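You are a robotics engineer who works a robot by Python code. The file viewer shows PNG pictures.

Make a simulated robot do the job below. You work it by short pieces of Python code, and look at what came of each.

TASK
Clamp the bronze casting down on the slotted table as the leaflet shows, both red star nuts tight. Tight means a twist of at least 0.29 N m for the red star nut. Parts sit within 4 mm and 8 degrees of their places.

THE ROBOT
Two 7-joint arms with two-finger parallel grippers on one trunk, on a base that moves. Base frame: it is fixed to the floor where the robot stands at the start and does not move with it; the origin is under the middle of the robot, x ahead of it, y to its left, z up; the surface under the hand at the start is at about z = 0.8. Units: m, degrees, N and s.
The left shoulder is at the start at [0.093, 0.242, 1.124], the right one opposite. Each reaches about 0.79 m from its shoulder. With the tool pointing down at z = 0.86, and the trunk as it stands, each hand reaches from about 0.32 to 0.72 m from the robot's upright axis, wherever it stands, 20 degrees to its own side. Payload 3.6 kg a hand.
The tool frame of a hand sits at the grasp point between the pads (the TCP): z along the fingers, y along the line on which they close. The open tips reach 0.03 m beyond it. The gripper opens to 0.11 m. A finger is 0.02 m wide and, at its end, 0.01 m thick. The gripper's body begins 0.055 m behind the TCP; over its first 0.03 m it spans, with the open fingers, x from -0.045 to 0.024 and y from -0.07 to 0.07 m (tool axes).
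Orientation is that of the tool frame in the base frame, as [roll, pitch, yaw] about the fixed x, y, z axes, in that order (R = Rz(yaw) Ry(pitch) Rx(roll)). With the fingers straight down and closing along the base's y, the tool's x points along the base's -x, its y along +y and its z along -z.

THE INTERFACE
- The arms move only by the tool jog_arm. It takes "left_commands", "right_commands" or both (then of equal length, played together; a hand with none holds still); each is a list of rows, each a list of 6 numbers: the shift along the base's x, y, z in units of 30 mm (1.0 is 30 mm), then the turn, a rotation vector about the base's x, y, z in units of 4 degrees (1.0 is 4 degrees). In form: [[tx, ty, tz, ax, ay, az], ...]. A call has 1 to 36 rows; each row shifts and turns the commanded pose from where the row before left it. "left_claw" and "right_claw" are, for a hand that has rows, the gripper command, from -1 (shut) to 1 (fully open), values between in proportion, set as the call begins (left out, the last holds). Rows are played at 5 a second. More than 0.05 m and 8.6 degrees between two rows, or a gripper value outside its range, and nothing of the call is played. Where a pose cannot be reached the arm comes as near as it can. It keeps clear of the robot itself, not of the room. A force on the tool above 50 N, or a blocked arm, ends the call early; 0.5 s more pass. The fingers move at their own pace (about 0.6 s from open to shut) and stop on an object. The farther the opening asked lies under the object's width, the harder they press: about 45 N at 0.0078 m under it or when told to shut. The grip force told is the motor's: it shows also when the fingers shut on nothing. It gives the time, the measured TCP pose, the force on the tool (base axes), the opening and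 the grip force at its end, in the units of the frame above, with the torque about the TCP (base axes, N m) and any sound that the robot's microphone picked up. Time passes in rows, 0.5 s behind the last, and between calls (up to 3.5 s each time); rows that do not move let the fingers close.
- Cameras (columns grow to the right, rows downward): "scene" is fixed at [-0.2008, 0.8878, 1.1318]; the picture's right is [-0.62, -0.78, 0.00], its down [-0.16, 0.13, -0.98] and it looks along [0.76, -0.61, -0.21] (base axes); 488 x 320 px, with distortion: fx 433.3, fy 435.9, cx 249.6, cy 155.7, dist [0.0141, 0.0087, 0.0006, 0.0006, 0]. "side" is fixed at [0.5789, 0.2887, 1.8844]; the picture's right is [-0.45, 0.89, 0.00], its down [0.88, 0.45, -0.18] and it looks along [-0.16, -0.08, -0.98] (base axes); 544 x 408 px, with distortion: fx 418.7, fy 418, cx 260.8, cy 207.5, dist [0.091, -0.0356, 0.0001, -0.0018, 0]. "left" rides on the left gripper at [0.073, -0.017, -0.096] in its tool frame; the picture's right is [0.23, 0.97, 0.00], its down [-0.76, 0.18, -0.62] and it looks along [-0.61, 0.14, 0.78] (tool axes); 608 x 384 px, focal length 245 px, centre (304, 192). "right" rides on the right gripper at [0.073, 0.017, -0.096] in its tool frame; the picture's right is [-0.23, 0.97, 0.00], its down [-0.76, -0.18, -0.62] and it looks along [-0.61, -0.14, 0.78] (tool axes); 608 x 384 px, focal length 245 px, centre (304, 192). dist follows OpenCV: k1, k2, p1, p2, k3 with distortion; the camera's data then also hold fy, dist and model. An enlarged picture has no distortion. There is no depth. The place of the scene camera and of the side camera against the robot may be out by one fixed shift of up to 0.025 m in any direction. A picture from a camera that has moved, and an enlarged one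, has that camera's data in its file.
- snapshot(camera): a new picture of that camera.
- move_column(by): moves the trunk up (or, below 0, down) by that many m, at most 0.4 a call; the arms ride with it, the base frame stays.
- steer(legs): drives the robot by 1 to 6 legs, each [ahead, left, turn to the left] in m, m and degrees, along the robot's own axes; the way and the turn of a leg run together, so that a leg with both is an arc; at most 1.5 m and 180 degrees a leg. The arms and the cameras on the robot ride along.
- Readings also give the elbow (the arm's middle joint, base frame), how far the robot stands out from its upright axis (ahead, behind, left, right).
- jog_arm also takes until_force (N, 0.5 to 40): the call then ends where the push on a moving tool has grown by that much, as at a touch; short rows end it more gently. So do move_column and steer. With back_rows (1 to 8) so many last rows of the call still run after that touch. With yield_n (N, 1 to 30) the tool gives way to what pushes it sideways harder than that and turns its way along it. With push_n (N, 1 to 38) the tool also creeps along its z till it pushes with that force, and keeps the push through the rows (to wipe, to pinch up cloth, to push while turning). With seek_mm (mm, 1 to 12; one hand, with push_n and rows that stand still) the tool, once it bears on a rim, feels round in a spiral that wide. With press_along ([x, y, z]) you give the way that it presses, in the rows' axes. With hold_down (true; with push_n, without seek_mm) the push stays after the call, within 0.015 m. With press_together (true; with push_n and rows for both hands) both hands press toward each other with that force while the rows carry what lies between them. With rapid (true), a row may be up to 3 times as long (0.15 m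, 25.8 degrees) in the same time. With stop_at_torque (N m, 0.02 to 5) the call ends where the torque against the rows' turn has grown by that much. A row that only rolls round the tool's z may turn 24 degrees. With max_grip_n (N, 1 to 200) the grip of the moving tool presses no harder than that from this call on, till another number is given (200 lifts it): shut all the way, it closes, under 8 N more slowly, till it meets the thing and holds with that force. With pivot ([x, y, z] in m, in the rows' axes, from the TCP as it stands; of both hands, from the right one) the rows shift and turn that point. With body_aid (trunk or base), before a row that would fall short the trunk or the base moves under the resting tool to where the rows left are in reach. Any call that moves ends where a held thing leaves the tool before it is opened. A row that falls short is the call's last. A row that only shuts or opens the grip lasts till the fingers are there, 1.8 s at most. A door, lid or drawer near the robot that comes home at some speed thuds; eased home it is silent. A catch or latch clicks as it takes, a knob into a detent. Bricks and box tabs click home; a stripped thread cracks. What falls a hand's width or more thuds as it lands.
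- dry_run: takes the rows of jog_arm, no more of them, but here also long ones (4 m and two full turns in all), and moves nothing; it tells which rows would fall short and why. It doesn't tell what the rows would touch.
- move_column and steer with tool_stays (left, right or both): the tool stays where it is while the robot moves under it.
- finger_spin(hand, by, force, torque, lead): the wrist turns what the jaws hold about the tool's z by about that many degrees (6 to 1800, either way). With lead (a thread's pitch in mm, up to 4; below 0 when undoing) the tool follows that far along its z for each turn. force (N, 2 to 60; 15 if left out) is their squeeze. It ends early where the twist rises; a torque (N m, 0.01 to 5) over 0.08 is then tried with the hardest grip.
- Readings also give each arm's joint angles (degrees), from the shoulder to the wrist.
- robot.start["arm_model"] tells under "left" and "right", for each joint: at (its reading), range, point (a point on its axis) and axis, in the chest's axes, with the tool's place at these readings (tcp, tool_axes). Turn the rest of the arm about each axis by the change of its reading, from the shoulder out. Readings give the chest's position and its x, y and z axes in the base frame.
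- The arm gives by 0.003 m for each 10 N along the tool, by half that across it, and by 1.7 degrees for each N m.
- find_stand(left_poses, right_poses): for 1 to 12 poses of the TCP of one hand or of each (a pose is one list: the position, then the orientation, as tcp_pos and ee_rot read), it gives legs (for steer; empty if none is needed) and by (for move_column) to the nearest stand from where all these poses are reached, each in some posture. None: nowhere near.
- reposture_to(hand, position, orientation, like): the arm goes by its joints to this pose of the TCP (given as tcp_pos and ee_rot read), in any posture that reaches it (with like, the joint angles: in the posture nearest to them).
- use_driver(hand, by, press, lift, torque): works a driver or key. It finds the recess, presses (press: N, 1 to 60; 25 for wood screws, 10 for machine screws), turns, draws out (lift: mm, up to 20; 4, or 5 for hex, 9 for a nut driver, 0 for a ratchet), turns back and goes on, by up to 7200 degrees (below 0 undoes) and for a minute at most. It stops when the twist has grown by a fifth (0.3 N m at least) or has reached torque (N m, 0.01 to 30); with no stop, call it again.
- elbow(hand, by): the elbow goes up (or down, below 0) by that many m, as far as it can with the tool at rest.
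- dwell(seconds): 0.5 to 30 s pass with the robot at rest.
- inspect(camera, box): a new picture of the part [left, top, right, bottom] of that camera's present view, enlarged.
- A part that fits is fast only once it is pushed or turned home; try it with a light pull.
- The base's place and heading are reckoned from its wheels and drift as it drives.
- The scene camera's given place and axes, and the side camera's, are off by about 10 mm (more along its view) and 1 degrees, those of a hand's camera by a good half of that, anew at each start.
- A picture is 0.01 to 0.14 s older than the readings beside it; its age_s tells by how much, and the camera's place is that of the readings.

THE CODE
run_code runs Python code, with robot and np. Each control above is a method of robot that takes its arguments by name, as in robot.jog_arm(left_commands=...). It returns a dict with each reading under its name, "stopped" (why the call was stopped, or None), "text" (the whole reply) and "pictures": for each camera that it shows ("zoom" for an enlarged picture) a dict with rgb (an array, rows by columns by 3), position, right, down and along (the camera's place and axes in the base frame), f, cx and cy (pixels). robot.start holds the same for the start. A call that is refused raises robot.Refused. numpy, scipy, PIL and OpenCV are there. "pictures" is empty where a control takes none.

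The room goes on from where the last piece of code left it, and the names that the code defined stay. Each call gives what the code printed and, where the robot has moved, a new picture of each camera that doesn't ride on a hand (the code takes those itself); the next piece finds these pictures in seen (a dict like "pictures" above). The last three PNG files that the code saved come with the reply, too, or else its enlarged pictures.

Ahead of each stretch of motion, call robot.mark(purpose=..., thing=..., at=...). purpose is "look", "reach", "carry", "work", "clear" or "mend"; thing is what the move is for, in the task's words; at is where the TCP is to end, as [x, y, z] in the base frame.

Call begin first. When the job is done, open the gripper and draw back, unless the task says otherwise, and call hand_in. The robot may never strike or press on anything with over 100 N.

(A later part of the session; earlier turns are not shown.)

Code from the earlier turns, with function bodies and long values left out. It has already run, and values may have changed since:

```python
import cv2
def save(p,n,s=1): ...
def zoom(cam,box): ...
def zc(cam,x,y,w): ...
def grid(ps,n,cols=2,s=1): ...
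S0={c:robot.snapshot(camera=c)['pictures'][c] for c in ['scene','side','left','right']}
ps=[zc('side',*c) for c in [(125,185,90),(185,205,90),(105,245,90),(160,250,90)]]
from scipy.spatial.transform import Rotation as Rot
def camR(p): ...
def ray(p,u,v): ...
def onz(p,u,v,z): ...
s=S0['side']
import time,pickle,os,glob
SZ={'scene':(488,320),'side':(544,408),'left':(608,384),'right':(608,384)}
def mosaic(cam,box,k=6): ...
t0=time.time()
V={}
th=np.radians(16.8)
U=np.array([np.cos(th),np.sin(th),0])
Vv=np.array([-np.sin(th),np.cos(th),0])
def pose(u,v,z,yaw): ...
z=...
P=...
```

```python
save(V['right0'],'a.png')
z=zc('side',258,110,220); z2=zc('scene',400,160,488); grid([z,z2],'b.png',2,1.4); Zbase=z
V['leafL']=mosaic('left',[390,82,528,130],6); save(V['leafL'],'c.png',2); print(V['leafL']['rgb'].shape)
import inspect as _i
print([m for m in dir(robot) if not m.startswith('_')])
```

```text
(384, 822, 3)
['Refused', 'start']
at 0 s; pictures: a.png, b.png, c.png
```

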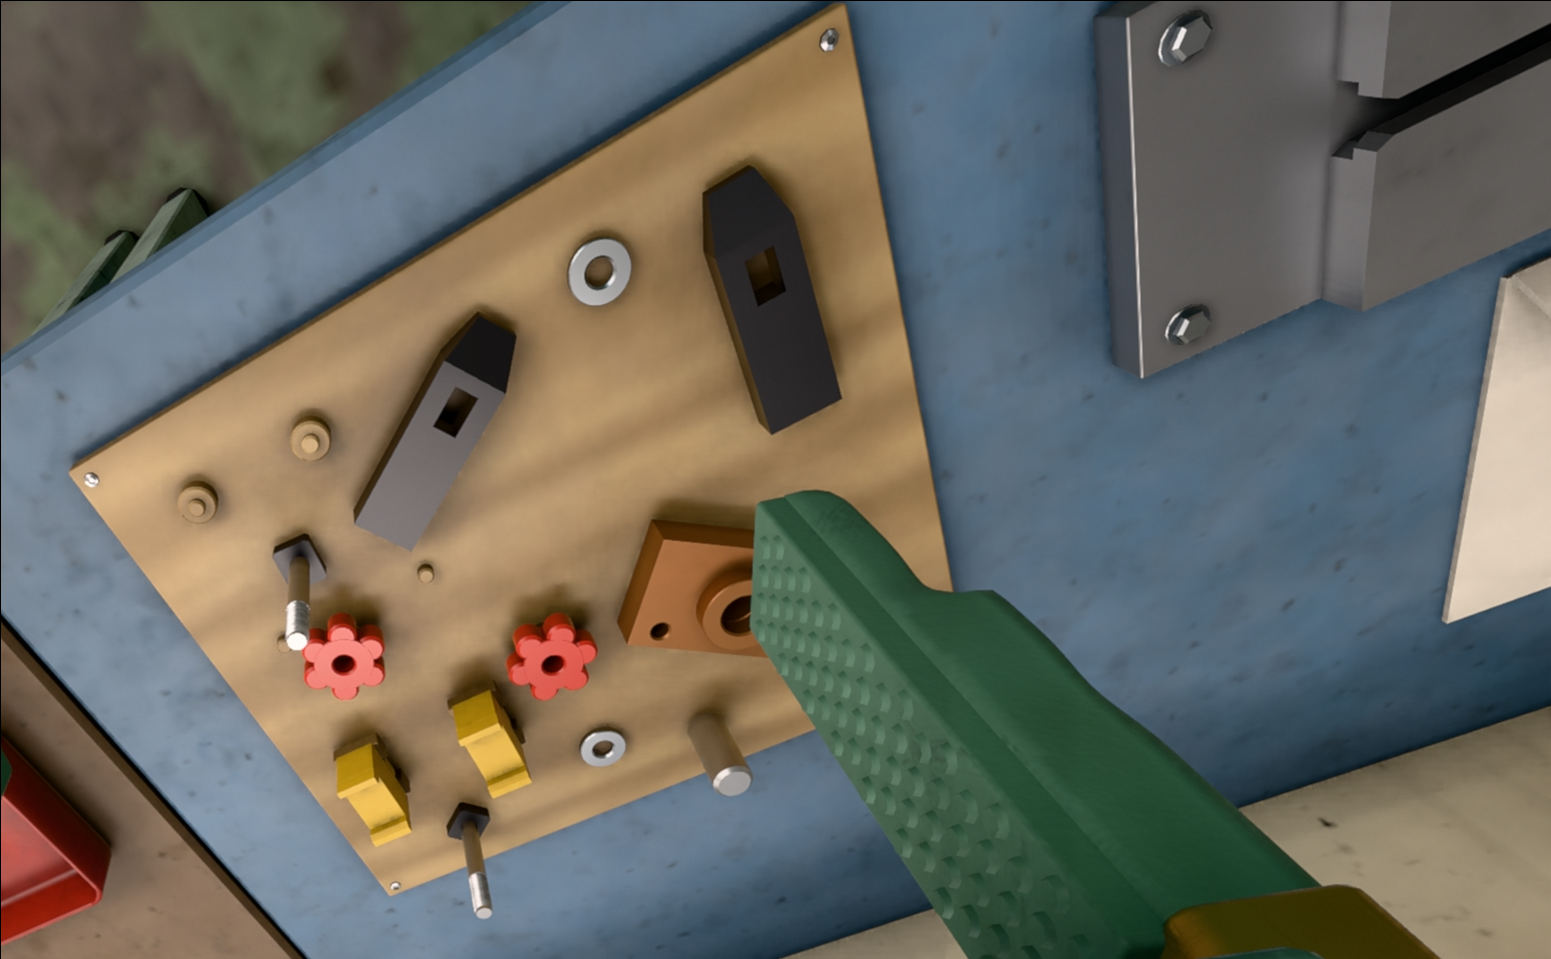

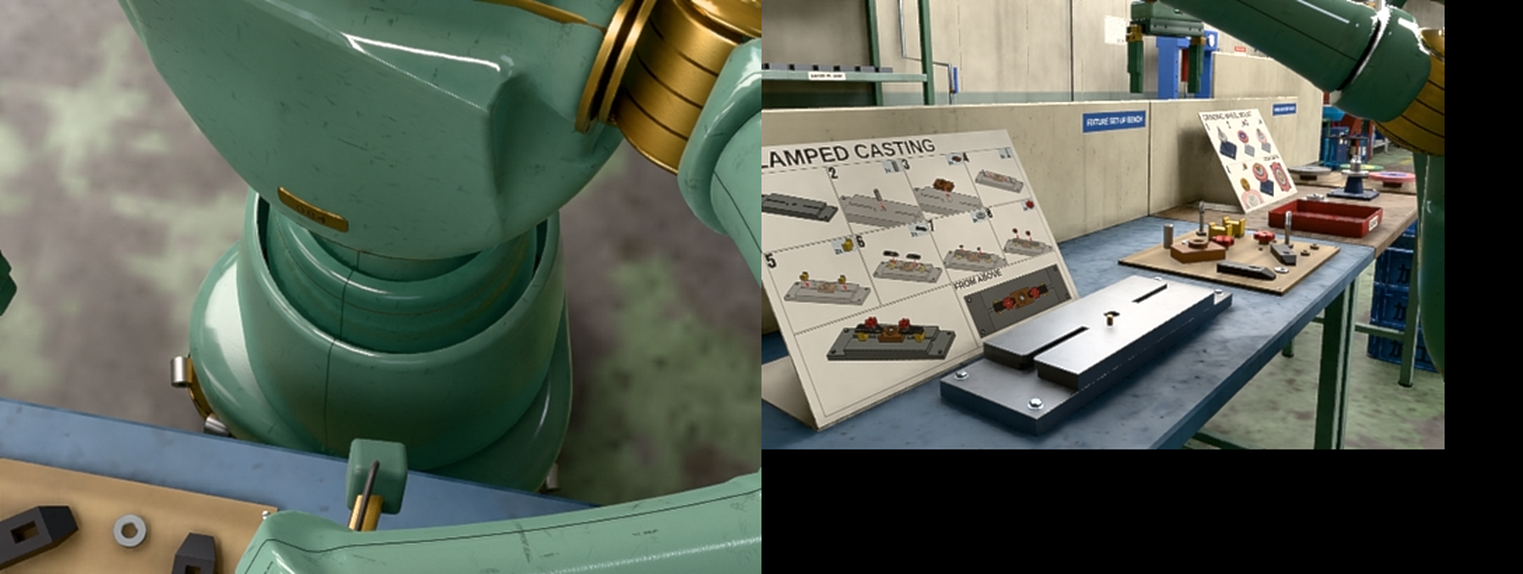

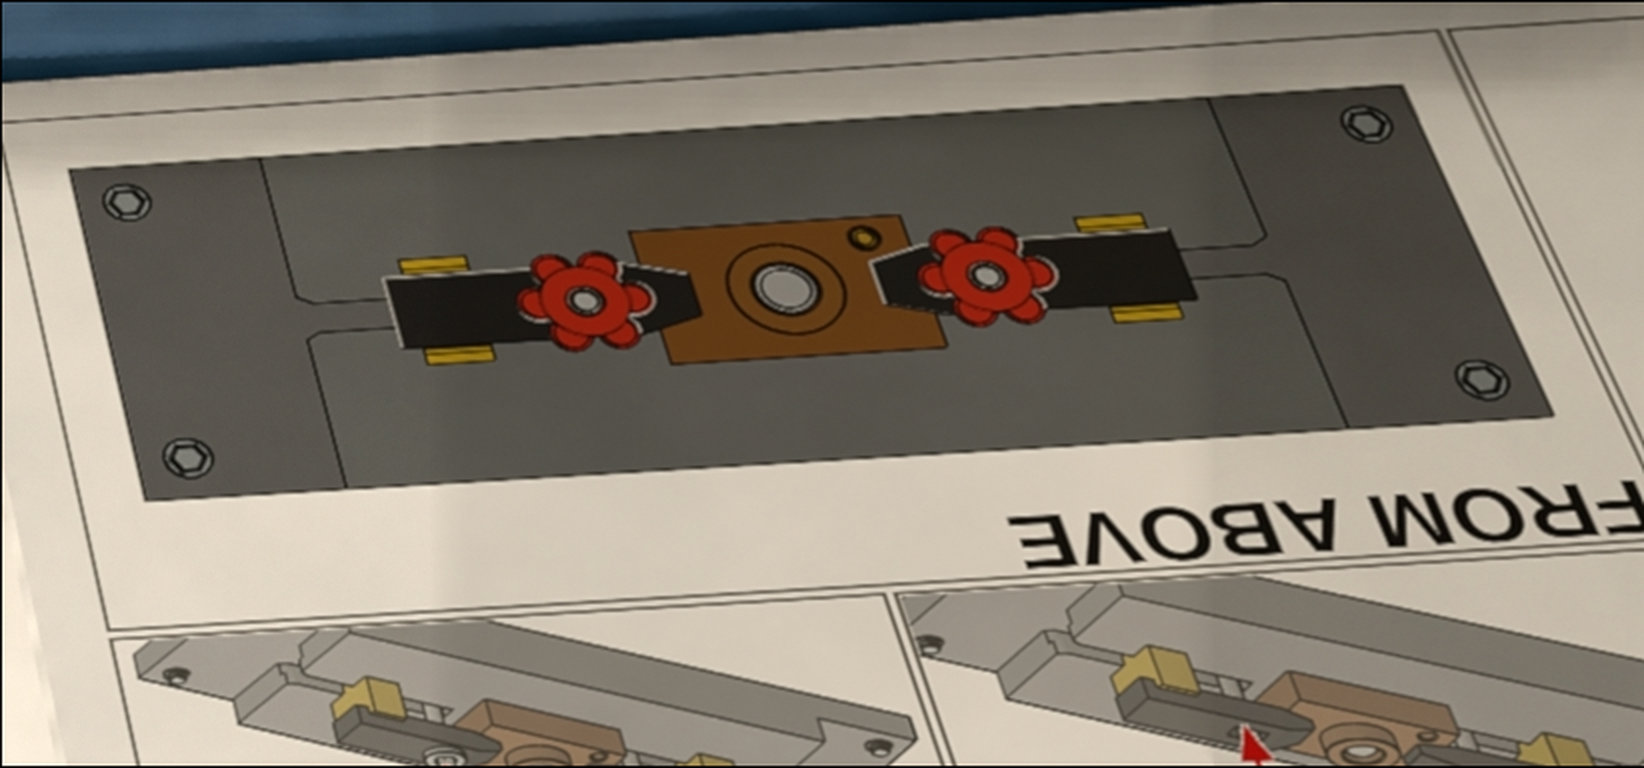

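```python
from scipy.optimize import least_squares
sc={'side0':.7,'scene0':.8,'left0':.7,'right0':1.}
raw={
'A':[(188,61),(1403,218),None,(92,480)],'B':[(64,544),None,None,(395,886)],'C':[(603,646),(684,260),(716,400),None],'D':[(704,153),(1210,359),None,(828,40)],
'bolt1':[(128,509),(950,65),(239,437),(484,912)],'bolt2':[(212,176),(1243,99),None,(297,640)],'pin':[(387,561),(835,142),None,(733,781)],
'nut1':[(215,272),(1161,169),(135,144),(343,664)],'nut2':[(341,384),(1022,186),(353,238),(552,664)],
'w1':[(538,172),(1220,292),None,(600,272)],'w2':[(324,519),None,None,(603,748)],'boss':[(480,430),(936,198),(508,255),None],
'c1':[(399,410),None,(424,249),(628,643)],'c2':[(470,347),(1030,224),(448,157),(664,538)],'c3':[(570,454),(888,240),(613,253),None],'c4':[(501,519),(842,215),(579,331),None],'chole':[(425,416),None,(453,249),(660,631)],
'bFR':[(790,467),None,(833,199),(1142,376)],'bFL':[(1539,604),(62,671),(1653,147),None],'bNL':[(1565,375),(389,799),None,None],'bNR':[None,(1052,375),None,(1129,16)],
'tFR':[(896,486),(718,314),(953,201),(1363,309)],'tFL':[(1443,585),(209,541),(1564,162),None],'tNL':[(1470,350),(531,648),None,None],
'hole':[(1185,417),(644,444),(1297,21),None],'brass':[(1245,394),(638,449),None,None],
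'sRn':[(1095,391),(734,408),(1181,12),None],'sRf':[(1092,409),(710,403),(1176,42),None],'sLn':[(1280,425),(570,493),None,None],'sLf':[(1277,444),(546,487),(1411,25),None],
's1a':[(306,194),None,None,(355,523)],'s1b':[(323,237),(1182,210),(208,55),(411,550)],'s1c':[(428,144),(1270,246),None,(443,361)],'s1d':[(445,187),(1226,247),None,(505,392)],
's2a':[(571,328),(1019,263),(543,99),(772,433)],'s2b':[(620,333),(999,277),(600,95),(841,399)],'s2c':[(594,202),(1168,286),None,(717,258)],
'y1a':[(119,356),None,(121,276),(337,797)],'y1b':[(102,427),(1020,119),(172,351),(377,845)],'y2a':[(236,377),None,(243,269),(463,747)],'y2b':[(219,449),(972,137),(288,344),(493,798)],
}
vn=['side0','scene0','left0','right0']
def projc(p,X,d=None):
    R=camR(p);o=np.array(p['position'])
    if d is not None: o=o+R@d[:3]; R=R@Rot.from_rotvec(d[3:6]).as_matrix()
    c=(np.atleast_2d(X)-o)@R
    return np.c_[p['f']*c[:,0]/c[:,2]+p['cx'],p['f']*c[:,1]/c[:,2]+p['cy']]
def tri(rs):
    A=sum(np.eye(3)-np.outer(d,d) for o,d in rs);b=sum((np.eye(3)-np.outer(d,d))@o for o,d in rs);return np.linalg.solve(A,b)
names=list(raw);obs=[(i,j,np.array(raw[n][j])/sc[vn[j]]) for i,n in enumerate(names) for j in range(4) if raw[n][j]]
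X0=np.array([tri([ray(V[vn[j]],*uv) for i2,j,uv in obs if i2==i]) for i in range(len(names))])
sig=np.array([[.02]*3+[.017]*3]*2+[[.004]*3+[.007]*3]*2)
def res(x):
    D=x[:24].reshape(4,6);X=x[24:].reshape(-1,3)
    return np.r_[np.concatenate([(projc(V[vn[j]],X[i],D[j])[0]-uv)/1.2 for i,j,uv in obs]),(D/sig).ravel()]
sol=least_squares(res,np.r_[np.zeros(24),X0.ravel()],loss='soft_l1',x_scale=0.001)
D0=sol.x[:24].reshape(4,6);X=sol.x[24:].reshape(-1,3);print(D0)
rr=res(sol.x)[:-24].reshape(-1,2)*1.2
for i,n in enumerate(names): print(n,X[i],[round(float(np.linalg.norm(rr[k])),1) for k,o in enumerate(obs) if o[0]==i])
PT=dict(zip(names,X))
H=cv2.getPerspectiveTransform(np.float32([[69,170],[1403,86],[1553,415],[146,500]]),np.float32([[-1,-1],[1,-1],[1,1],[-1,1]]))
for n,q in dict(e1=(261,159),e2=(346,487),e3=(1208,99),e4=(1348,427),nR=(585,301),nL=(987,276),c=(786,288),yR1=(399,260),yR2=(465,256),yR3=(429,366),yR4=(495,361),yL1=(1075,217),yL2=(1141,213),yL3=(1118,323),yL4=(1183,319),tR=(385,278),tR2=(403,348),tL=(1170,229),tL2=(1197,298),noseR=(688,273),noseL=(872,262),c1=(629,232),c2=(899,215),ch=(864,238)).items():
    print(n,cv2.perspectiveTransform(np.float32([[q]]),H)[0,0])
```

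```text
[[-0.0015 -0.0053  0.0102 -0.0033 -0.0054  0.0038]
 [ 0.0033  0.004   0.0212  0.0058  0.0012 -0.0047]
 [ 0.0012  0.0036  0.0019  0.019   0.0012  0.0007]
 [-0.0021 -0.0021 -0.002  -0.0048  0.0056  0.0005]]
A [ 0.4684 -0.24    0.82  ] [0.4, 0.6, 0.9]
B [ 0.7585 -0.1549  0.8182] [0.0, 0.1]
C [0.666  0.1585 0.8176] [1.3, 0.8, 0.4]
D [0.3762 0.0738 0.8179] [1.1, 1.3, 0.2]
bolt1 [ 0.7125 -0.1023  0.8935] [1.4, 0.7, 0.4, 0.7]
bolt2 [ 0.5284 -0.1569  0.8932] [0.8, 0.6, 0.5]
pin [0.6757 0.0333 0.8663] [0.1, 1.6, 1.7]
nut1 [ 0.5765 -0.1472  0.8428] [1.6, 1.2, 1.7, 0.6]
nut2 [ 0.6005 -0.0474  0.842 ] [0.7, 1.3, 1.0, 0.8]
w1 [ 0.4328 -0.0105  0.8228] [0.9, 0.0, 0.7]
w2 [ 0.6756 -0.0231  0.8217] [0.5, 0.6]
boss [0.587  0.0404 0.8509] [1.1, 0.6, 1.5]
c1 [ 0.5984 -0.0104  0.8395] [0.7, 0.6, 0.8]
c2 [0.5466 0.0082 0.839 ] [1.7, 0.7, 1.0, 1.3]
c3 [0.5761 0.0919 0.8373] [0.8, 4.5, 3.8]
c4 [0.6276 0.074  0.8383] [0.5, 0.2, 0.6]
chole [0.5948 0.0052 0.8392] [0.2, 0.1, 0.1]
bFR [0.5237 0.2095 0.825 ] [0.5, 0.9, 0.4]
bFL [0.3975 0.6372 0.8225] [0.3, 0.1, 0.1]
bNL [0.2663 0.5981 0.8234] [0.3, 0.2]
bNR [0.3914 0.1711 0.8259] [0.1, 0.1]
tFR [0.5061 0.2713 0.8455] [2.4, 0.4, 1.8, 0.3]
tFL [0.4157 0.5762 0.8441] [1.1, 0.7, 0.1]
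tNL [0.2838 0.5367 0.8436] [0.9, 0.5]
hole [0.3954 0.4038 0.8453] [1.2, 0.3, 1.1]
brass [0.3693 0.4276 0.8564] [0.1, 0.0]
sRn [0.4049 0.3499 0.8452] [0.6, 0.2, 0.6]
sRf [0.4156 0.3532 0.8451] [1.0, 0.4, 0.3]
sLn [0.3742 0.4549 0.8446] [0.3, 0.2]
sLf [0.3847 0.4579 0.8443] [1.0, 0.2, 0.4]
s1a [ 0.5098 -0.1268  0.8334] [0.1, 0.1]
s1b [ 0.5283 -0.1044  0.8337] [0.4, 0.2, 0.1, 0.5]
s1c [ 0.4491 -0.0766  0.8331] [1.1, 0.4, 0.9]
s1d [ 0.4673 -0.054   0.8326] [1.5, 11.7, 0.9]
s2a [0.5099 0.0556 0.8329] [0.7, 4.4, 0.8, 0.5]
s2b [0.5014 0.0835 0.8321] [5.8, 0.6, 0.6, 1.7]
s2c [0.4351 0.0315 0.833 ] [1.2, 1.1, 0.8]
y1a [ 0.6443 -0.166   0.8584] [0.4, 0.7, 2.5]
y1b [ 0.6849 -0.1533  0.8581] [1.9, 16.1, 2.2, 0.6]
y2a [ 0.624  -0.0974  0.8613] [1.1, 1.8, 3.1]
y2b [ 0.666  -0.0868  0.8569] [3.1, 16.6, 0.9, 1.0]
e1 [-0.7101 -0.9932]
e2 [-0.7127  0.9948]
e3 [ 0.7097 -0.9955]
e4 [0.7115 0.9978]
nR [-0.2964 -0.001 ]
nL [ 0.2908 -0.0021]
c [-0.0021 -0.0045]
yR1 [-0.5478 -0.3166]
yR2 [-0.4502 -0.316 ]
yR3 [-0.5478  0.3265]
yR4 [-0.4514  0.3209]
yL1 [ 0.4488 -0.3227]
yL2 [ 0.5454 -0.3221]
yL3 [0.4506 0.322 ]
yL4 [0.5442 0.3219]
tR [-0.5756 -0.213 ]
tR2 [-0.5778  0.2112]
tL [ 0.5775 -0.215 ]
tL2 [0.5759 0.2041]
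noseR [-0.1354 -0.1302]
noseL [ 0.134  -0.1279]
c1 [-0.2014 -0.3998]
c2 [ 0.1972 -0.401 ]
ch [ 0.1349 -0.275 ]
at 0 s; pictures: none, as the robot has not moved
```

```python
AM=robot.start['arm_model']['left']
def fk(q,AM=AM):
    R=np.eye(3);t=np.zeros(3);pts=[]
    for i in range(7):
        a=np.array(AM['axis'][i]);a=a/np.linalg.norm(a);p=np.array(AM['point'][i]);pts.append(R@p+t)
        Ri=Rot.from_rotvec(a*np.radians(q[i]-AM['at'][i])).as_matrix()
        t=t+R@(p-Ri@p);R=R@Ri
    return R@np.array(AM['tcp'])+t,R@np.array(AM['tool_axes']).T,pts
st=robot.start
C=np.array(st['chest axes']).T;cp=np.array(st['chest position'])
p,R,pts=fk(st['left_joint angles']);print(C@p+cp,C@R,C@pts[3]+cp)
def Rdown(yaw): return Rot.from_euler('xyz',[180,0,yaw],degrees=True).as_matrix()
tc=PT['hole'].copy();th=np.radians(16.44);U=np.array([np.cos(th),np.sin(th),0]);Vv=np.array([-np.sin(th),np.cos(th),0])
def T(v,z,u=0): p=tc+Vv*v+U*u;p[2]=z;return p
seq=[('pin',[.676,.033,.875],200),('pinP',T(0,.89),196),('cast',[.587,.04,.855],250.6),('castP',T(0,.885),106.4),
('b2',[.528,-.157,.89],150),('b2P',T(.18,.90),150),('b2Q',T(.066,.90),150),('b1',[.7125,-.102,.89],150),('b1P',T(-.18,.9),106),
('y2',[.645,-.09,.865],106),('y2P',T(.112,.885),106),('y1',[.665,-.16,.865],106),('y1P',T(-.112,.885),106),
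('s2',[.46,.055,.85],197),('s2P',T(-.086,.9),106),('s1',[.485,-.088,.85],140),('s1P',T(.086,.9),286),('w1',[.433,-.01,.85],180),('w1P',T(.066,.92),196),('n1',[.577,-.147,.86],180),('n1P',T(-.066,.95),196)]
def emul(shift,turn=0,dz=0):
    Rz=Rot.from_euler('z',-turn,degrees=True).as_matrix()
    for n,p,y in seq:
        p=Rz@(np.array(p)-np.r_[shift,dz]);y=y-turn
        d=(p-np.array(st['left_tcp_pos']))/.03
        N=12
        r=robot.dry_run(left_commands=[[*(d/N),0,0,(y-180)/4/N]]*N)
        print(n,p,y,r['text'][:260])
    return r
r=emul([.115,-.17]);print(r.keys())
```

```text
[0.5059 0.215  1.1519] [[-1.0001 -0.0018  0.0008]
 [-0.0018  1.      0.0002]
 [-0.0008  0.0002 -1.0001]] [0.3121 0.4161 1.2654]
pin [0.561 0.203 0.875] 200 every row is in reach
pinP [0.2804 0.5738 0.89  ] 196 every row is in reach
cast [0.472 0.21  0.855] 250.6 every row is in reach
castP [0.2804 0.5738 0.885 ] 106.4 every row is in reach
b2 [0.413 0.013 0.89 ] 150 every row is in reach
b2P [0.2295 0.7465 0.9   ] 150 every row is in reach
b2Q [0.2617 0.6371 0.9   ] 150 every row is in reach
b1 [0.5975 0.068  0.89  ] 150 every row is in reach
b1P [0.3313 0.4012 0.9   ] 106 every row is in reach
y2 [0.53  0.08  0.865] 106 every row is in reach
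y2P [0.2487 0.6813 0.885 ] 106 every row is in reach
y1 [0.55  0.01  0.865] 106 every row is in reach
y1P [0.3121 0.4664 0.885 ] 106 every row is in reach
s2 [0.345 0.225 0.85 ] 197 every row is in reach
s2P [0.3047 0.4914 0.9   ] 106 every row is in reach
s1 [0.37  0.082 0.85 ] 140 every row is in reach
s1P [0.2561 0.6563 0.9   ] 286 every row is in reach
w1 [0.318 0.16  0.85 ] 180 every row is in reach
w1P [0.2617 0.6371 0.92  ] 196 every row is in reach
n1 [0.462 0.023 0.86 ] 180 every row is in reach
n1P [0.2991 0.5105 0.95  ] 196 every row is in reach
dict_keys(['stopped', 'text', 'every row is in reach', 'pictures'])
at 0 s; pictures: scene, side
```

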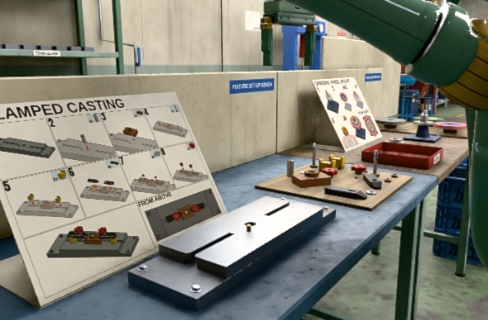

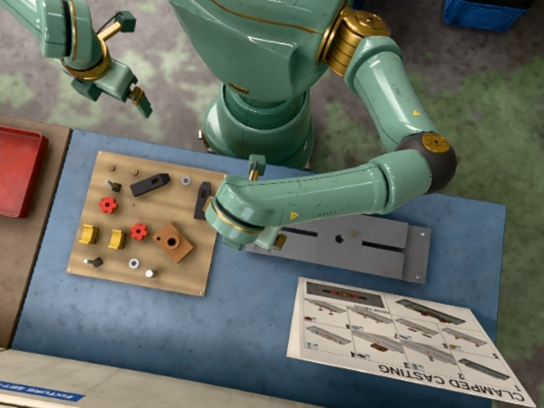

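```python
for k,d in zip(vn,D0): V[k]['d']=d
def rayc(p,u,v):
    R=camR(p);o=np.array(p['position']);d=p['d']
    o=o+R@d[:3]; R=R@Rot.from_rotvec(d[3:6]).as_matrix()
    r=R@np.array([(u-p['cx'])/p['f'],(v-p['cy'])/p['f'],1]);return o,r/np.linalg.norm(r)
def onzc(p,u,v,z):
    o,d=rayc(p,u,v);return o+d*(z-o[2])/d[2]
print('leg',onzc(V['right0'],185,192,0),onzc(V['right0'],120,235,0),'corner',onzc(V['right0'],-137,460,.805))
print('edge',onzc(V['scene0'],780/.8,897/.8,.805)@U,onzc(V['scene0'],1474/.8,262/.8,.805)@U)
print('crossbar',onzc(V['scene0'],940/.8,830/.8,.2),onzc(V['scene0'],1140/.8,895/.8,.2))
Zbase['d']=D0[0]
for q in [(172,372),(555,485)]: print('wheel',onzc(Zbase,q[0]/1.4,q[1]/1.4,.06))
for q in [(190,330),(570,430)]: print('skirt',onzc(Zbase,q[0]/1.4,q[1]/1.4,.2))
lo,hi=np.array(AM['range']).T
def ik(p,R,q0,C=C,cp=cp):
    def f(q):
        a,b,pts=fk(q)
        return np.r_[(C@a+cp-p)*1000,Rot.from_matrix(C@b@R.T).as_rotvec()*300,((q-(lo+hi)/2)/((hi-lo)/2))**3*.3]
    s_=least_squares(f,np.clip(q0,lo+.1,hi-.1),bounds=(lo,hi));return s_.x,np.linalg.norm(s_.fun[:6]),C@fk(s_.x)[2][3]+cp
for n,p,y in seq:
    q0=np.array(st['left_joint angles']);q0[6]+=(y-180)*.5
    q,e,el=ik(np.array(p)-[.115,-.17,0],Rdown(y),q0);print(n,y,q.round(),round(e,2),el)
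# finger pictures for the camera's place on the hand
V['leftF0']=mosaic('left',[40,90,540,290],3);V['leftF0']['st']=st;save(V['leftF0'],'a.png')
```

```text
leg [ 0.4626 -0.2927  0.    ] [ 0.4866 -0.3781  0.    ] corner [ 0.4409 -0.3443  0.805 ]
edge 0.3258533310737513 0.33384321535079314
crossbar [ 0.8818 -0.3072  0.2   ] [ 0.7176 -0.361   0.2   ]
wheel [ 0.1198 -0.2756  0.06  ]
wheel [0.0325 0.2368 0.06  ]
skirt [ 0.098  -0.2382  0.2   ]
skirt [0.005 0.227 0.2  ]
pin 200 [  92.   37.  -86.   88.  116. -106.  104.] 0.0 [0.3561 0.4068 1.0811]
pinP 196 [ 64. 114. -75. 112. 119. -78.  37.] 0.0 [0.016  0.5387 1.1923]
cast 250.6 [ 101.   47. -104.  111.  111.  -91.  162.] 0.0 [0.327  0.4505 1.1154]
castP 106.4 [ 64. 114. -75. 112. 118. -77. -53.] 0.0 [0.0179 0.5392 1.192 ]
b2 150 [  99.   16.  -96.  109.  118. -102.   95.] 0.0 [0.4002 0.3008 1.1081]
b2P 150 [ 88. 108. -90.  71. 127. -94. -40.] 0.0 [0.025  0.5481 1.1413]
b2Q 150 [ 73. 115. -81. 100. 123. -85. -21.] 0.0 [0.0044 0.5383 1.1784]
b1 150 [  92.   12.  -81.   66.  115. -112.   59.] 0.0 [0.4001 0.2796 1.0758]
b1P 106 [ 23. 105. -27. 134. 113. -81. -12.] 0.0 [0.1052 0.5473 1.1962]
y2 106 [  91.   22.  -87.   88.  114. -107.   26.] 0.0 [0.3878 0.3318 1.0681]
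y2P 106 [ 78. 112. -87.  89. 124. -85. -74.] 0.0 [0.0103 0.5424 1.1629]
y1 106 [  90.    8.  -85.   73.  113. -109.   26.] 0.0 [0.3995 0.2571 1.0617]
y1P 106 [ 47. 109. -57. 128. 112. -77. -28.] 0.0 [0.0614 0.546  1.1958]
s2 197 [  85.   61.  -92.  139.  104. -103.  128.] 0.0 [0.2626 0.5007 1.0717]
s2P 106 [ 55. 111. -62. 125. 116. -80. -34.] 0.0 [0.0414 0.5426 1.1987]
s1 140 [  92.   29.  -97.  125.  108. -103.   88.] 0.0 [0.3743 0.3696 1.0717]
s1P 286 [ 67. 115. -78.  96. 126. -82. 110.] 0.0 [0.0107 0.5382 1.188 ]
w1 180 [  90.   46.  -99.  141.  103. -103.  129.] 0.0 [0.324  0.4476 1.0725]
w1P 196 [ 75. 115. -78. 100. 126. -90.  27.] 0.0 [-0.0008  0.5366  1.1788]
n1 180 [  94.   16.  -95.   99.  114. -102.  114.] 0.0 [0.3972 0.3033 1.082 ]
n1P 196 [ 62. 115. -60. 123. 127. -91.  54.] 0.0 [0.0181 0.5361 1.2045]
at 0 s; pictures: a.png
```

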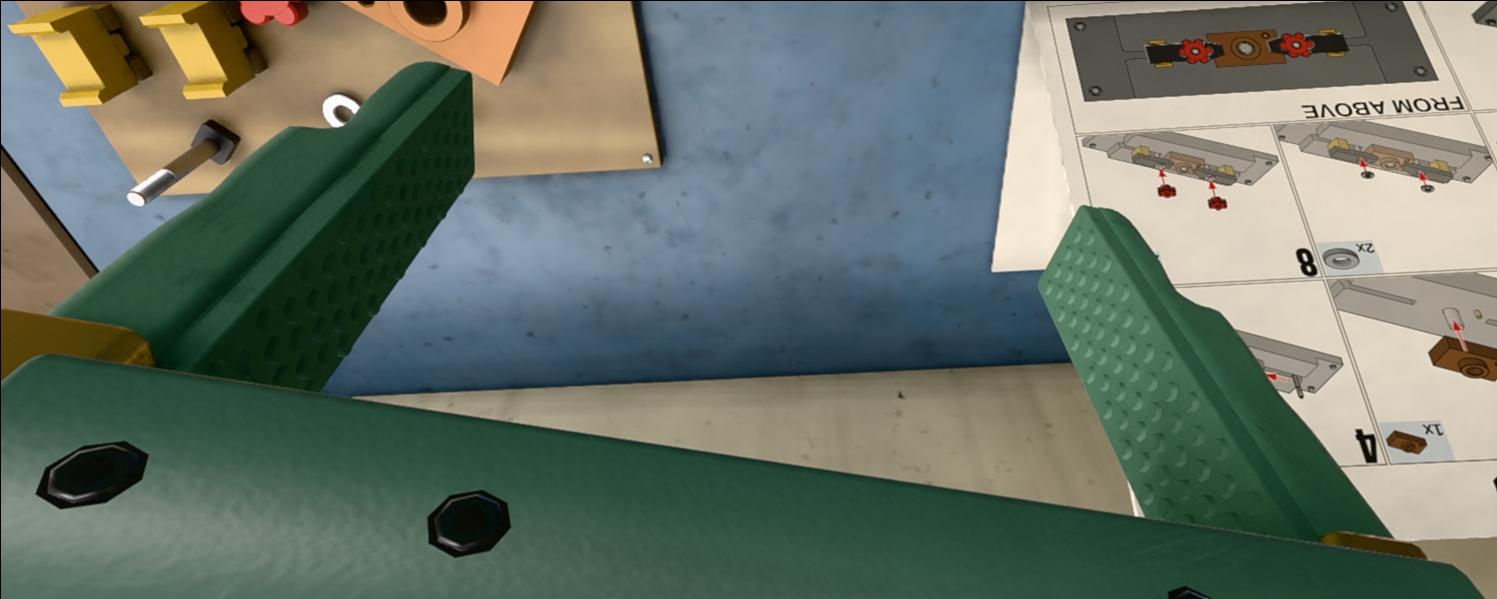

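```python
LOG=[]
def upd(r,show=True):
    global st
    st=r;LOG.append({k:v for k,v in r.items() if k!='pictures'})
    if show:
        known=set(robot.start.keys())
        print('t',r['time'],'pos',r['left_tcp_pos'],'rot',r['left_ee_rot'],'F',r['left_ft_force'],'T',r['left_wrist_torque'],'gap',r['left_finger_gap'],'grip',r['left_grasp_force'],'q',r['left_joint angles'],'STOP:' ,r['stopped'],{k:v for k,v in r.items() if k not in known})
    return r
robot.mark(purpose='reach',thing='locating pin',at=[0.613,0.045,1.15])
r=upd(robot.steer(legs=[[0.105,-0.17,0]]));print(r['text'])
def view(name,cam,box,k):
    v=mosaic(cam,box,k);v['st']={a:b for a,b in st.items() if a!='pictures'};V[name]=v;return v
save(view('left1','left',[0,0,608,220],4),'a.png',.7)
save(view('side1','side',[55,140,445,320],6),'b.png',.7)
```

```text
t 2.2 pos [0.6148, 0.0463, 1.1511] rot [179.9, 0.0, -179.8] F [-0.6, -0.3, 0.2] T [-0.01, 0.0, 0.0] gap 0.11 grip 0.0 q [135.6, 38.9, -98.8, 89.5, 162.6, -129.0, 97.9] STOP: None {}
time: 2.2
left_tcp_pos: [0.6148, 0.0463, 1.1511]
left_ee_rot: [179.9, 0.0, -179.8]
left_ft_force: [-0.6, -0.3, 0.2]
left_wrist_torque: [-0.01, 0.0, 0.0]
left_finger_gap: 0.11
left_grasp_force: 0.0
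left_joint angles: [135.6, 38.9, -98.8, 89.5, 162.6, -129.0, 97.9]
left_elbow: [0.4198, 0.2451, 1.2648]
right_tcp_pos: [0.5043, -0.279, 1.1519]
right_ee_rot: [-179.9, -0.2, 180.0]
right_ft_force: [-1.1, 0.3, 0.2]
right_wrist_torque: [-0.01, -0.02, 0.02]
right_finger_gap: 0.1099
right_grasp_force: 0.2
right_joint angles: [140.9, 32.4, -93.8, 109.1, -92.6, 117.4, -142.0]
right_elbow: [0.4199, -0.5537, 1.2978]
trunk travel left (down, up): [-0.241, 0.522]
robot x, y, heading: [0.1087, -0.1697, 0.2]
stands out: [0.561, 0.309, 0.486, 0.444]
chest position: [0.1815, -0.1696, 1.1282]
chest axes: [[0.9786, 0.002, -0.2058], [-0.0021, 1.0, -0.0004], [0.2058, 0.0009, 0.9786]]
at 2 s; pictures: scene, side, a.png, b.png
```

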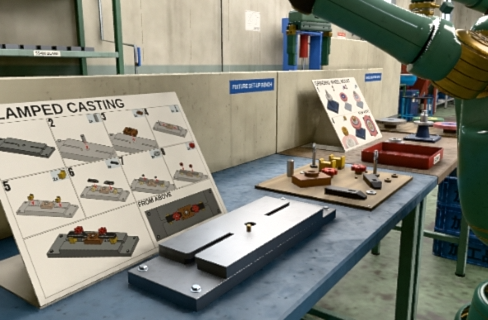

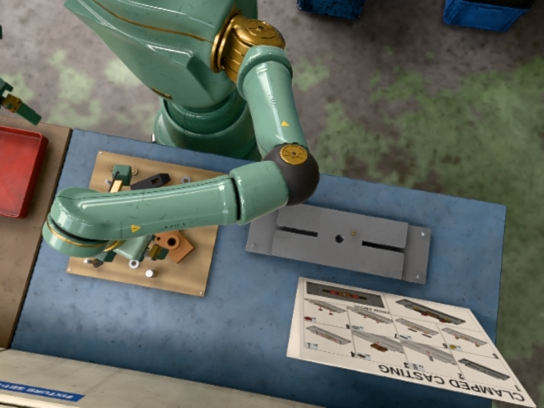

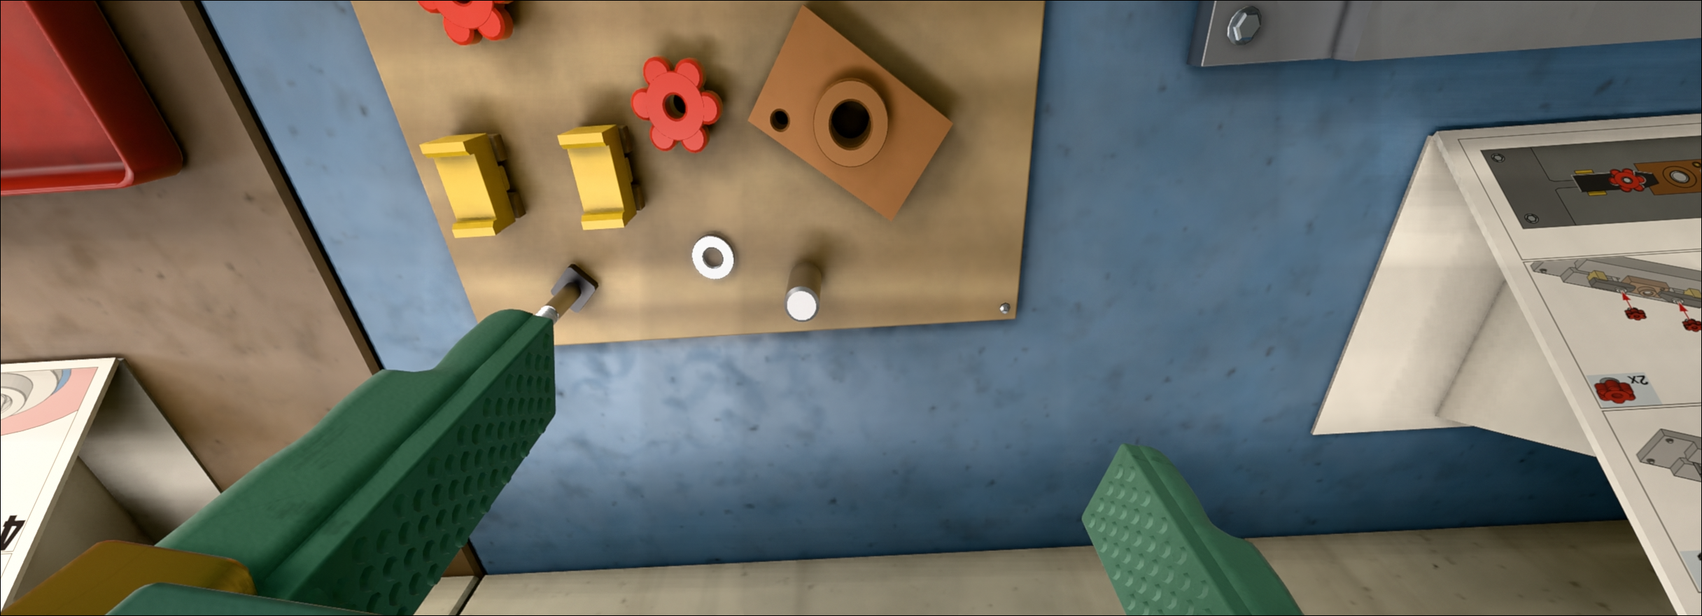

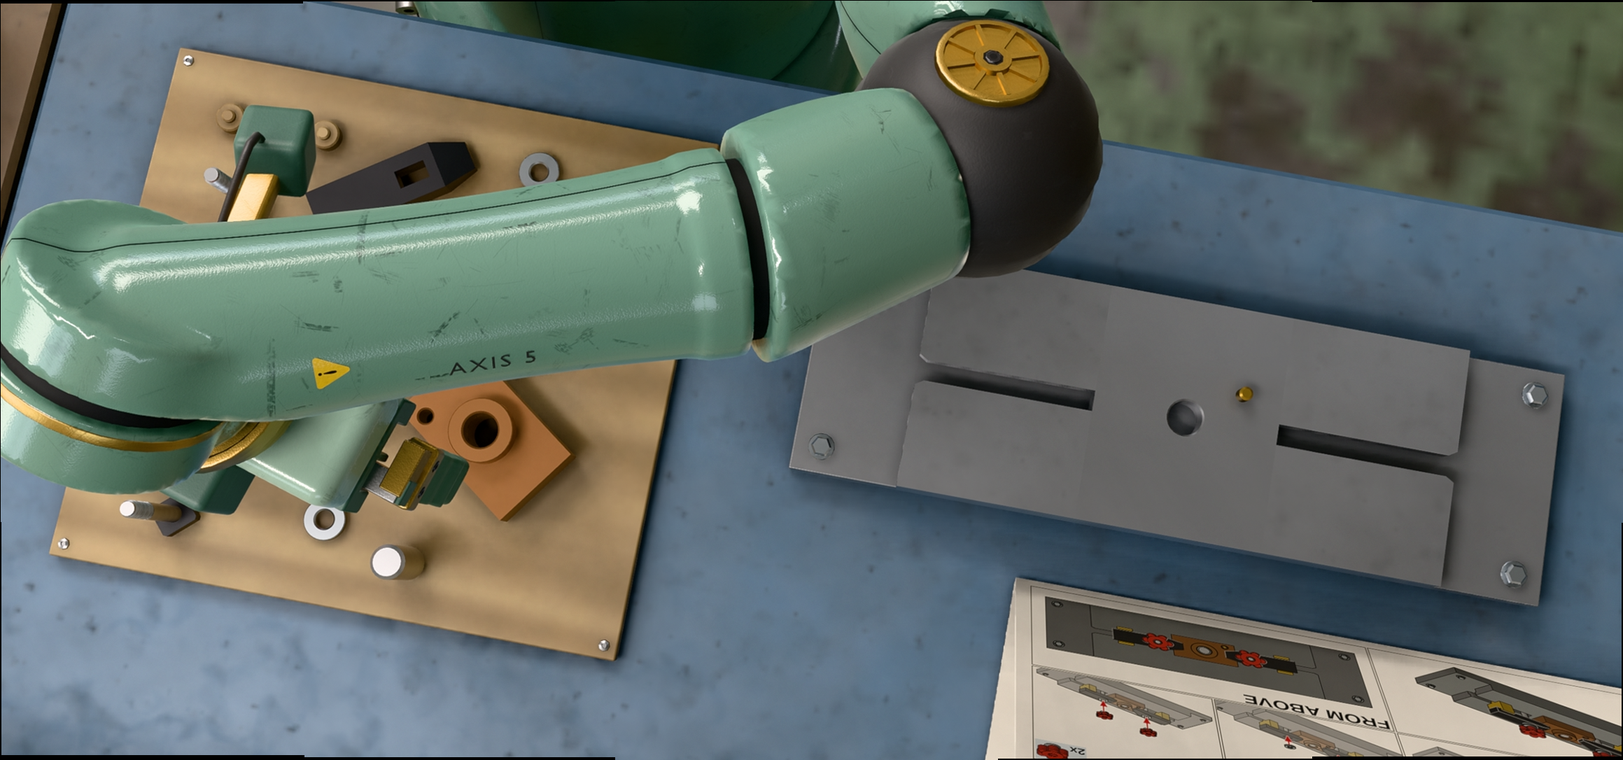

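```python
def cur(h='left'): return np.array(st[h+'_tcp_pos']),Rot.from_euler('xyz',st[h+'_ee_rot'],degrees=True)
def claw(g): return float(np.clip(g/0.11*2-1,-1,1))
def curyaw(): return st['left_ee_rot'][2]%360
def mkrows(wps,yaw=None,vmax=0.22,rad=0.04,rotspan=(0,1),wmax=40,tilt=None,p0=None,R0=None,nmin=2):
    if p0 is None: p0,R0=cur()
    y0=R0.as_euler('xyz',degrees=True)[2]%360
    P=[np.array(p0,float)]+[np.array(w,float) for w in wps]
    pts=[P[0]]
    for i in range(1,len(P)-1):
        a=P[i-1]-P[i];b=P[i+1]-P[i];la=np.linalg.norm(a);lb=np.linalg.norm(b)
        r_=rad[i-1] if np.ndim(rad) else rad
        A=P[i]+a/la*min(r_,la*(.5 if i>1 else .9));B=P[i]+b/lb*min(r_,lb*(.5 if i<len(P)-2 else .9))
        for t in np.linspace(0,1,15): pts.append((1-t)**2*A+2*t*(1-t)*P[i]+t*t*B)
    pts.append(P[-1]);pts=np.array(pts)
    s=np.r_[0,np.cumsum(np.linalg.norm(np.diff(pts,axis=0),axis=1))]+1e-9*np.arange(len(pts));L=s[-1]
    ss=np.linspace(0,L,600);pp=np.array([np.interp(ss,s,pts[:,k]) for k in range(3)]).T
    if yaw is None: yaw=y0;Rt=R0
    else:
        Rt=Rot.from_matrix(Rdown(yaw))
        if tilt is not None: Rt=Rot.from_rotvec(tilt)*Rt
    dy=yaw-y0
    rem=(Rt*(Rot.from_euler('z',dy,degrees=True)*R0).inv()).as_rotvec()
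    a,b=rotspan
    fr=np.clip((ss/L-a)/(b-a),0,1)
    dt=np.maximum(np.diff(ss)/vmax,np.diff(fr)*np.hypot(dy,np.degrees(np.linalg.norm(rem)))/wmax)+1e-9;tt=np.r_[0,np.cumsum(dt)];Tt=tt[-1]
    n=max(nmin,int(np.ceil(Tt/0.2+2.0)))
    w=np.minimum(1,np.minimum((np.arange(n)+1)/3,(n-np.arange(n))/3));tq=np.r_[0,np.cumsum(w)]/w.sum()*Tt
    pq=np.array([np.interp(tq,tt,pp[:,k]) for k in range(3)]).T;fq=np.interp(tq,tt,fr)
    Rs=[Rot.from_rotvec(rem*f)*Rot.from_euler('z',dy*f,degrees=True) for f in fq]
    return [[*map(float,(pq[i+1]-pq[i])/.03),*map(float,np.degrees((Rs[i+1]*Rs[i].inv()).as_rotvec())/4)] for i in range(n)]
def play(rows,gap=None,check=True,**kw):
    if check:
        rr=rows
        while len(rr)>36:
            a=np.array(rr+([[0]*6] if len(rr)%2 else []));rr=(a[0::2]+a[1::2]).tolist()
        d=robot.dry_run(left_commands=rr)
        if 'every row is in reach' not in d['text']: raise Exception(d['text'])
    for i in range(0,len(rows),36):
        k=dict(kw)
        if gap is not None and i==0: k['left_claw']=claw(gap)
        r=upd(robot.jog_arm(left_commands=rows[i:i+36],**k))
        if r['stopped']: break
    return r
def go(wps,yaw=None,gap=None,opts={},**kw): return play(mkrows(wps,yaw,**kw),gap,**opts)
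def mark(p,t,at): robot.mark(purpose=p,thing=t,at=[round(float(a),4) for a in at])
V['left0']['st']=robot.start
for k in ['left0','left1']:
    v=V[k];R=Rot.from_euler('xyz',v['st']['left_ee_rot'],degrees=True).as_matrix()
    print(R.T@(v['position']-v['st']['left_tcp_pos']),Rot.from_matrix(R.T@camR(v)).as_euler('xyz',degrees=True))
tgt=[0.676,0.034,0.945]
rows=mkrows([tgt],180);n=len(rows)
w=np.array([np.linalg.norm(r[:3]) for r in rows]);w/=w.sum()
rrows=[[-0.07/.03*a,-0.17/.03*a,0,0,0,0] for a in w]
print(n,robot.dry_run(left_commands=rows,right_commands=rrows)['text'])
mark('reach','locating pin',tgt)
r=upd(robot.jog_arm(left_commands=rows,right_commands=rrows,left_claw=claw(0.05)));print(r['text'])
save(view('left2','left',[0,0,608,230],3),'a.png',.9)
save(view('scene2','scene',[250,110,420,215],6),'b.png',1.4)
v=V['left2'];R=Rot.from_euler('xyz',v['st']['left_ee_rot'],degrees=True).as_matrix()
print(R.T@(v['position']-v['st']['left_tcp_pos']),Rot.from_matrix(R.T@camR(v)).as_euler('xyz',degrees=True))
```

```text
[ 0.072  -0.0166 -0.0949] [-38.6004  -0.0794  76.7646]
[ 0.0737 -0.0156 -0.0958] [-38.5207  -0.1185  76.9451]
7 every row is in reach
t 4.6 pos [0.6748, 0.0337, 0.9457] rot [179.9, -0.1, -179.9] F [0.8, -0.7, 0.4] T [0.0, 0.04, 0.03] gap 0.0501 grip 0.1 q [106.8, 36.3, -95.3, 86.7, 128.1, -106.7, 84.0] STOP: None {"left joints allow a turn about the tool's z of": [290.0, -110.0], "right joints allow a turn about the tool's z of": [350.0, 0.0]}
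time: 4.6
left_tcp_pos: [0.6748, 0.0337, 0.9457]
left_ee_rot: [179.9, -0.1, -179.9]
left_ft_force: [0.8, -0.7, 0.4]
left_wrist_torque: [0.0, 0.04, 0.03]
left_finger_gap: 0.0501
left_grasp_force: 0.1
left_joint angles: [106.8, 36.3, -95.3, 86.7, 128.1, -106.7, 84.0]
left_elbow: [0.4657, 0.2353, 1.1457]
right_tcp_pos: [0.4349, -0.4498, 1.1533]
right_ee_rot: [-179.9, -0.2, 180.0]
right_ft_force: [-0.1, 0.7, 0.5]
right_wrist_torque: [-0.01, 0.0, -0.02]
right_finger_gap: 0.1099
right_grasp_force: 0.1
right_joint angles: [154.5, 66.2, -100.7, 126.7, -101.1, 136.3, -166.6]
right_elbow: [0.2987, -0.6811, 1.2406]
left joints allow a turn about the tool's z of: [290.0, -110.0]
right joints allow a turn about the tool's z of: [350.0, 0.0]
trunk travel left (down, up): [-0.241, 0.522]
robot x, y, heading: [0.1085, -0.1694, 0.2]
stands out: [0.622, 0.309, 0.472, 0.583]
chest position: [0.1813, -0.1699, 1.1282]
chest axes: [[0.9786, 0.002, -0.2058], [-0.002, 1.0, 0.0001], [0.2058, 0.0003, 0.9786]]
[ 0.0716 -0.0165 -0.096 ] [-38.4686  -0.0315  76.7946]
at 5 s; pictures: scene, side, a.png, b.png
```

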